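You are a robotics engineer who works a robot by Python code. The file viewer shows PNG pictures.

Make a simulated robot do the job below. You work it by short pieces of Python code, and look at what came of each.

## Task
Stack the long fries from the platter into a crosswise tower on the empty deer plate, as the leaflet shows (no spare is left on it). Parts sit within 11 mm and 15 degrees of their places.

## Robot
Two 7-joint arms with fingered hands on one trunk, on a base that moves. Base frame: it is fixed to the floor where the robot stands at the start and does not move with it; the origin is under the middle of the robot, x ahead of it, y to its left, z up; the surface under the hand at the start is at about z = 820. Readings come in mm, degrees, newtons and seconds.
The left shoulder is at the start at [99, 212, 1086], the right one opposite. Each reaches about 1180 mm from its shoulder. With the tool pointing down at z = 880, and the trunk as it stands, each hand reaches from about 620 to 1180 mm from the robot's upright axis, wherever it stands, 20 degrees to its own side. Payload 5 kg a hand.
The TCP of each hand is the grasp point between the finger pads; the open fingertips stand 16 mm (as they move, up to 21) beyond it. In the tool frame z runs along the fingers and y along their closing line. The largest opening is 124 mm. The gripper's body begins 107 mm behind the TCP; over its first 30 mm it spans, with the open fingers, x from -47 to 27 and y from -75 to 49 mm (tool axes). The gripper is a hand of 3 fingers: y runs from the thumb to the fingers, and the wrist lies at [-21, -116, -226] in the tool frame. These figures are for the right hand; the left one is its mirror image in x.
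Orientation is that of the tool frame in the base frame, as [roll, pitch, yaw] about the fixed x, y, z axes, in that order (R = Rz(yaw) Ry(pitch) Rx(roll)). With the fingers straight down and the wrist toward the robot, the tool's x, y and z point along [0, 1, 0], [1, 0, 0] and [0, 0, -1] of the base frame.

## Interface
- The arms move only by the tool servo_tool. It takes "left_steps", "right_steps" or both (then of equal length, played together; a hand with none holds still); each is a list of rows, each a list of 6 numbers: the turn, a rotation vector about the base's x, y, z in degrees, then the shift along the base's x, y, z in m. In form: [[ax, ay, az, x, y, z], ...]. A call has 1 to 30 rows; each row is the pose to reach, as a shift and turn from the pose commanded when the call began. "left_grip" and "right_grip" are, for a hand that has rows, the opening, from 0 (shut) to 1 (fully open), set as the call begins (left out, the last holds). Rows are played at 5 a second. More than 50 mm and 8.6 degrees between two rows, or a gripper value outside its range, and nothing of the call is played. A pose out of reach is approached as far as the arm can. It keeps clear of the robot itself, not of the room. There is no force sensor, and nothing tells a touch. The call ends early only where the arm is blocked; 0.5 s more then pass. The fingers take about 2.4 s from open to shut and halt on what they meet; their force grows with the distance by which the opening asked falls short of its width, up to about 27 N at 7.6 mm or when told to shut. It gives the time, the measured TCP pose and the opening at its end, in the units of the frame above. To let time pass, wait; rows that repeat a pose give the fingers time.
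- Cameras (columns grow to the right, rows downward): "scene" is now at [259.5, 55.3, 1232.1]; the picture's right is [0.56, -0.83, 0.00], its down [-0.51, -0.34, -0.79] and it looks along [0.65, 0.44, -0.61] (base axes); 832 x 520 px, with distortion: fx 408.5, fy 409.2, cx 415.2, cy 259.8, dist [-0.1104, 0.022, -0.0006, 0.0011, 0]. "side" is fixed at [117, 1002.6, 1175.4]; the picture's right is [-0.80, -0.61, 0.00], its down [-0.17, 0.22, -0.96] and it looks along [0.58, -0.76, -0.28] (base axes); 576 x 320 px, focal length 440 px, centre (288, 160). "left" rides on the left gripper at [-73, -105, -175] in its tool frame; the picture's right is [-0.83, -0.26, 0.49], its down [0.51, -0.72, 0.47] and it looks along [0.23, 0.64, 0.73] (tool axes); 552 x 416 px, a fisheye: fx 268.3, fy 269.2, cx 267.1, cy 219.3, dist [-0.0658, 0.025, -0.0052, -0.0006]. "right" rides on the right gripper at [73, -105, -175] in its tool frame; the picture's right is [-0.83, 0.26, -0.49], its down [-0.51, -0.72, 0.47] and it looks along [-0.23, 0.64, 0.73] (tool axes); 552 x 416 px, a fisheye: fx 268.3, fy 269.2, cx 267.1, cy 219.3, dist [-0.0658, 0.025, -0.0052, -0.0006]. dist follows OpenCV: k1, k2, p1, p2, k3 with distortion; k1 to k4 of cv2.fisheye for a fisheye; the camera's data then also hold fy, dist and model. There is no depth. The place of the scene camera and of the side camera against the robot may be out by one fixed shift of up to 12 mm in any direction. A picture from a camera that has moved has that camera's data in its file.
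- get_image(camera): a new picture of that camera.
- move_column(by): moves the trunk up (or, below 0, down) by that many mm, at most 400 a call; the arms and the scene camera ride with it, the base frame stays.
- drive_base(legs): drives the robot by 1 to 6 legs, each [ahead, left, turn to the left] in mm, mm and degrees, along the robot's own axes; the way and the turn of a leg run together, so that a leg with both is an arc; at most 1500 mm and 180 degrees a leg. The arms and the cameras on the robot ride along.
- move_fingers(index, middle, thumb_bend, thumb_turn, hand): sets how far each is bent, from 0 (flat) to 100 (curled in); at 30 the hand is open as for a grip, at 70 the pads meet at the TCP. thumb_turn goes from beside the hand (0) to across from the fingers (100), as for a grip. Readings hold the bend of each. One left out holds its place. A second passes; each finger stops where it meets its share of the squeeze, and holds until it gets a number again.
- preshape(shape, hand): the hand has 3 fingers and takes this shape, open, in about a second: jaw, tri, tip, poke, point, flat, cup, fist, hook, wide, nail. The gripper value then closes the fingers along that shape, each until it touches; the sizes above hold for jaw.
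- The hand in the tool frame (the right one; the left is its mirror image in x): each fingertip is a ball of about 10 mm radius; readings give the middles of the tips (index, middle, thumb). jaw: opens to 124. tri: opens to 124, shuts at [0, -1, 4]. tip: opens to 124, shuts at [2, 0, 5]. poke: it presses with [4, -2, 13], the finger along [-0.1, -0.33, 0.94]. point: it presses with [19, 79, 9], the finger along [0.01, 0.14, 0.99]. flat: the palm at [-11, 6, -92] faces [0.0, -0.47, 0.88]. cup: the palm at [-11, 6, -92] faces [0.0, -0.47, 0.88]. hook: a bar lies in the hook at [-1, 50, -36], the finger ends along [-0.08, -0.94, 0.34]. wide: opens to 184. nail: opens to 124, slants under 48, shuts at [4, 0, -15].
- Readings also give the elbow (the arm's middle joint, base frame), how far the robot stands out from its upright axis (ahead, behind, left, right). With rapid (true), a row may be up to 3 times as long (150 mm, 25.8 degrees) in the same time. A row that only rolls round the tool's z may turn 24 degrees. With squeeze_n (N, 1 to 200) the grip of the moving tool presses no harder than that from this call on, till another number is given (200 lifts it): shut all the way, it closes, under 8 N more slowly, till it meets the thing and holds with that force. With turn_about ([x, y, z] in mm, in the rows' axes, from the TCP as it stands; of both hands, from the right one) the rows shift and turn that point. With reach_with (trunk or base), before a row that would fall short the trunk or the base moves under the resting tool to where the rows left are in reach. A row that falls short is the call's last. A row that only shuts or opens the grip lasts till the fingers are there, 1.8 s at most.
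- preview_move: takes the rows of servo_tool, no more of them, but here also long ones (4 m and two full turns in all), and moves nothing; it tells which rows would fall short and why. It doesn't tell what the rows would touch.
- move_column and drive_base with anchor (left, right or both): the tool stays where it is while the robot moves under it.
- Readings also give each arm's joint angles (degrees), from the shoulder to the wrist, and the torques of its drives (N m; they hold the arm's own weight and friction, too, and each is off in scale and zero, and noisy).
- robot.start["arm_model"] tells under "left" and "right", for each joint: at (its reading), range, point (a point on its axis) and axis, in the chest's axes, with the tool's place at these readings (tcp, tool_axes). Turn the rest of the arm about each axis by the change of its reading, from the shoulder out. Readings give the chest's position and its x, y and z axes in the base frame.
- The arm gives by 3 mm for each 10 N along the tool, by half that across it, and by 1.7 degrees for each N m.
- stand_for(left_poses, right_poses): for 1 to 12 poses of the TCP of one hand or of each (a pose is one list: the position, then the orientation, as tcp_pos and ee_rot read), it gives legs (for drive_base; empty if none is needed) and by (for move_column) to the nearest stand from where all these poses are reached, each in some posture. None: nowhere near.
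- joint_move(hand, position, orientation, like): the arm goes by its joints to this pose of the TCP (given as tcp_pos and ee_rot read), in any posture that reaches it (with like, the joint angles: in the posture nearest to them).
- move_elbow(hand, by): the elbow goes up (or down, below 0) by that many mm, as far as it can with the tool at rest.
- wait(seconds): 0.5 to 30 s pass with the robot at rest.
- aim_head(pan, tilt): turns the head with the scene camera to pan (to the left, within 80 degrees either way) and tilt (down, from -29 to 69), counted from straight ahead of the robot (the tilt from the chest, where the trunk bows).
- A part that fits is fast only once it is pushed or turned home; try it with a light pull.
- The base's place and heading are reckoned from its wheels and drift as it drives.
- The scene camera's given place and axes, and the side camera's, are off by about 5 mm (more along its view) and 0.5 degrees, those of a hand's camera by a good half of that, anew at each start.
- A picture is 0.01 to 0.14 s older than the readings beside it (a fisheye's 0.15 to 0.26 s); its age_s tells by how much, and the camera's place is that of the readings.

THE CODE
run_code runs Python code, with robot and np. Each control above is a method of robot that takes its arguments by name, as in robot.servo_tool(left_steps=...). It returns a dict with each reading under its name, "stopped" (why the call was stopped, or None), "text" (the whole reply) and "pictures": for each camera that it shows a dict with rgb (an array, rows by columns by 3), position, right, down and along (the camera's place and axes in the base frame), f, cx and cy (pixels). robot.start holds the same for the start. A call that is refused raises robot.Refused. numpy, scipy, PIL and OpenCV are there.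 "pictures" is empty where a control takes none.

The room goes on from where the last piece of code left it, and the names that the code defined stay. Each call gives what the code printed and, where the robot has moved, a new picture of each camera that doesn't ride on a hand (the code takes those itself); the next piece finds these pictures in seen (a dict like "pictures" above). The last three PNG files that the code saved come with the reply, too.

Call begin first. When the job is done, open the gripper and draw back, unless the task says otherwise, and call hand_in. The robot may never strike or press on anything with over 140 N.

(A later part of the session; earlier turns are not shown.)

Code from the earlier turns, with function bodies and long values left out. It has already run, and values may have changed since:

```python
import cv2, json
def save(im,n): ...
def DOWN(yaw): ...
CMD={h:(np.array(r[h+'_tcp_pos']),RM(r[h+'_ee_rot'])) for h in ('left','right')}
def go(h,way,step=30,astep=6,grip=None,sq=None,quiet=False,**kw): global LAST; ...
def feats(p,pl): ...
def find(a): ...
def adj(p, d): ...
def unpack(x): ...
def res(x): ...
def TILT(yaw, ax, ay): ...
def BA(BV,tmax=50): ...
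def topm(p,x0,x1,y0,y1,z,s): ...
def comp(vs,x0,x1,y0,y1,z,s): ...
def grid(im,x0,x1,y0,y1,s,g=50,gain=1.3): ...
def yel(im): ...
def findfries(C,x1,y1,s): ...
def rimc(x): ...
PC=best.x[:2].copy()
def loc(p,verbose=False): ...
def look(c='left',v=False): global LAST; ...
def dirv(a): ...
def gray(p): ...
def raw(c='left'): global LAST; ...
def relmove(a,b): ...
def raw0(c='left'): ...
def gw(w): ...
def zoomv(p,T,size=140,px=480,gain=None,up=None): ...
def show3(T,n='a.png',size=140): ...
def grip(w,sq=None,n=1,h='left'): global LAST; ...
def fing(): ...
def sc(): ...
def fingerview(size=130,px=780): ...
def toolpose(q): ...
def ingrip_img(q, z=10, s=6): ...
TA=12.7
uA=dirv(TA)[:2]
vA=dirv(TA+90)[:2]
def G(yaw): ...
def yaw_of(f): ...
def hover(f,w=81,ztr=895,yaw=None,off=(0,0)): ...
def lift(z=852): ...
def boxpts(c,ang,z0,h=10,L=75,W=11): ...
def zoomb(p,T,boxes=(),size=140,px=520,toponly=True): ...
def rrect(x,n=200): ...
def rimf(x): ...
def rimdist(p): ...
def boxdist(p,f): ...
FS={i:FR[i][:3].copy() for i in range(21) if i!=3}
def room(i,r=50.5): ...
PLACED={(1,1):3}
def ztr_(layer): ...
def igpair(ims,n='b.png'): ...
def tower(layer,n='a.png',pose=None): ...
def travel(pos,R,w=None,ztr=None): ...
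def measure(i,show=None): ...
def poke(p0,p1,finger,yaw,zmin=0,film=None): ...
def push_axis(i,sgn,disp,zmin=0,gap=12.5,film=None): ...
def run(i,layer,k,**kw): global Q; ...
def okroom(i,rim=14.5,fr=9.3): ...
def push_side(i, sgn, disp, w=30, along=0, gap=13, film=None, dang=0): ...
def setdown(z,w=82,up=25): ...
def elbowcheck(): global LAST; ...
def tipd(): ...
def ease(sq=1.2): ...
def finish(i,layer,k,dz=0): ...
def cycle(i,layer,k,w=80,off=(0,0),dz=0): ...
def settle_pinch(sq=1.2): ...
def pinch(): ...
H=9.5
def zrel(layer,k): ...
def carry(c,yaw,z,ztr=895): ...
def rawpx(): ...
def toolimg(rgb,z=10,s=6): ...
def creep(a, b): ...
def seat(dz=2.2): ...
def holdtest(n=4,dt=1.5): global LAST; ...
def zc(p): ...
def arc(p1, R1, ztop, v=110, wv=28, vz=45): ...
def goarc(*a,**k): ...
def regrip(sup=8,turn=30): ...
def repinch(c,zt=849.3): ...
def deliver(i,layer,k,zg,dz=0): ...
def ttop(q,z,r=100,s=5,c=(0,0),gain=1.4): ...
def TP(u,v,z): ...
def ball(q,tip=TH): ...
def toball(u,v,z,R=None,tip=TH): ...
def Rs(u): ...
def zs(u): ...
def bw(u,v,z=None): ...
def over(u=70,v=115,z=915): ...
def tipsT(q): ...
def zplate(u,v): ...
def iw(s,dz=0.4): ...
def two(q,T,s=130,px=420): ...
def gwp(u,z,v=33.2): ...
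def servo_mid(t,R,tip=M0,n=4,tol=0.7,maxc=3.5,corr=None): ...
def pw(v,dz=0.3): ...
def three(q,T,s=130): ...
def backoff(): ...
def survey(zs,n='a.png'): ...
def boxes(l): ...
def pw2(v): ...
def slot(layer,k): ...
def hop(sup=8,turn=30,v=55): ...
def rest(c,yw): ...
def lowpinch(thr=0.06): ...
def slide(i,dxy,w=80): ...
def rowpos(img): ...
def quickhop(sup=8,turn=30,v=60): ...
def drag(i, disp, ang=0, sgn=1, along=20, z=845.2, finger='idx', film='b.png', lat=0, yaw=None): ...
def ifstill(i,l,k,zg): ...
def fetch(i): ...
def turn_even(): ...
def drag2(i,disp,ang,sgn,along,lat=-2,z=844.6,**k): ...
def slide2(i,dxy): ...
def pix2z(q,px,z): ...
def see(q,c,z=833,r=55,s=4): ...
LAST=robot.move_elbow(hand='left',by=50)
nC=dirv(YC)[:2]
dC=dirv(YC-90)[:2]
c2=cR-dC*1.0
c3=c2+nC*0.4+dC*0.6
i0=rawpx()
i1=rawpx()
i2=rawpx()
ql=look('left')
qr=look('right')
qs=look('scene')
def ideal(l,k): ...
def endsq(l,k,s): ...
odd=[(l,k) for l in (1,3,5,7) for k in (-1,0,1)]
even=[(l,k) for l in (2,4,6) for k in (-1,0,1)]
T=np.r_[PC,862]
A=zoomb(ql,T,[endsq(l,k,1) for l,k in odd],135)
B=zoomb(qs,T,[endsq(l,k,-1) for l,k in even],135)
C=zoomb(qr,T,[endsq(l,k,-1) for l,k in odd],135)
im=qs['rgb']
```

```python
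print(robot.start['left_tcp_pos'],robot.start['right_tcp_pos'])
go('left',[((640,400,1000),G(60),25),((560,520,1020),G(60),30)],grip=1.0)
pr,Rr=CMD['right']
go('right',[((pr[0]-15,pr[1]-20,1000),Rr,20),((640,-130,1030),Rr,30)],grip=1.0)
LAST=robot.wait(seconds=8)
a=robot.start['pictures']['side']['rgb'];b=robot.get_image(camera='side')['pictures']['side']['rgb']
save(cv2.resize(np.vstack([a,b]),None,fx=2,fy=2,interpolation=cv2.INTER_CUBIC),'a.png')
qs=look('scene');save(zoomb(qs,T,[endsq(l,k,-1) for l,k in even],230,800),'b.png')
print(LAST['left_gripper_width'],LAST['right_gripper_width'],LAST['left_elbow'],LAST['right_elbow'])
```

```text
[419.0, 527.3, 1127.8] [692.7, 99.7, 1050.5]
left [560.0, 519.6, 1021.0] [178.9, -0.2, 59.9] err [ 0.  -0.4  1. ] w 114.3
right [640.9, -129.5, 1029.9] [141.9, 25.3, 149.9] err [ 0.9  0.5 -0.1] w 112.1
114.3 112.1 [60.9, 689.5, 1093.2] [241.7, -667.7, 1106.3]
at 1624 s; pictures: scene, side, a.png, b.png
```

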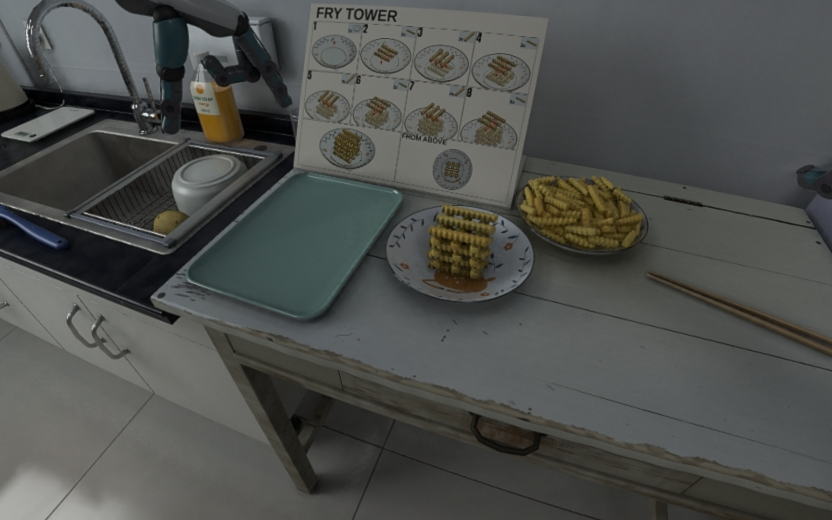

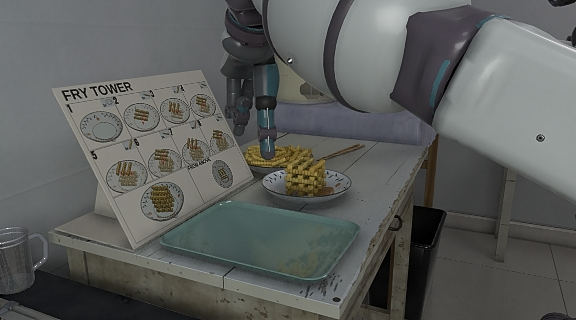

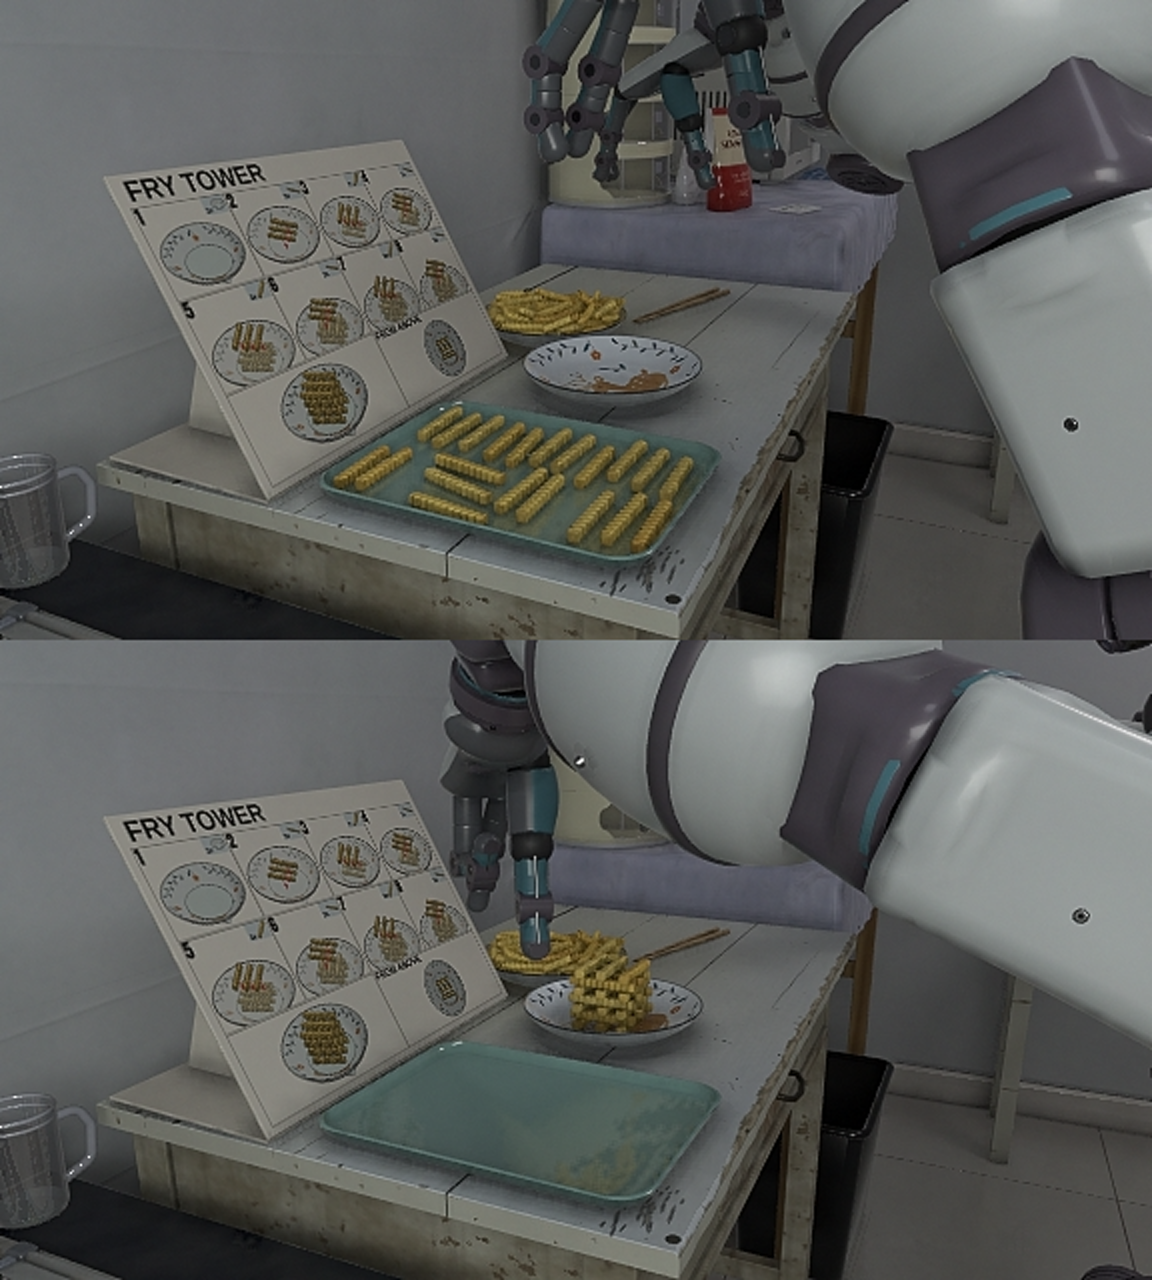

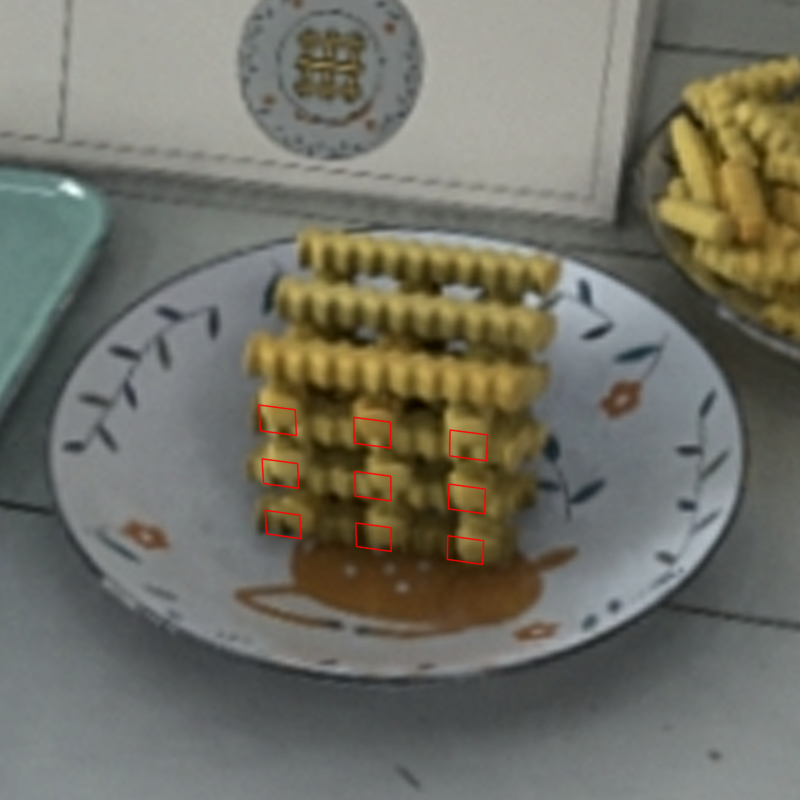

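Request:
hand_in()

```text
Handed in.
```

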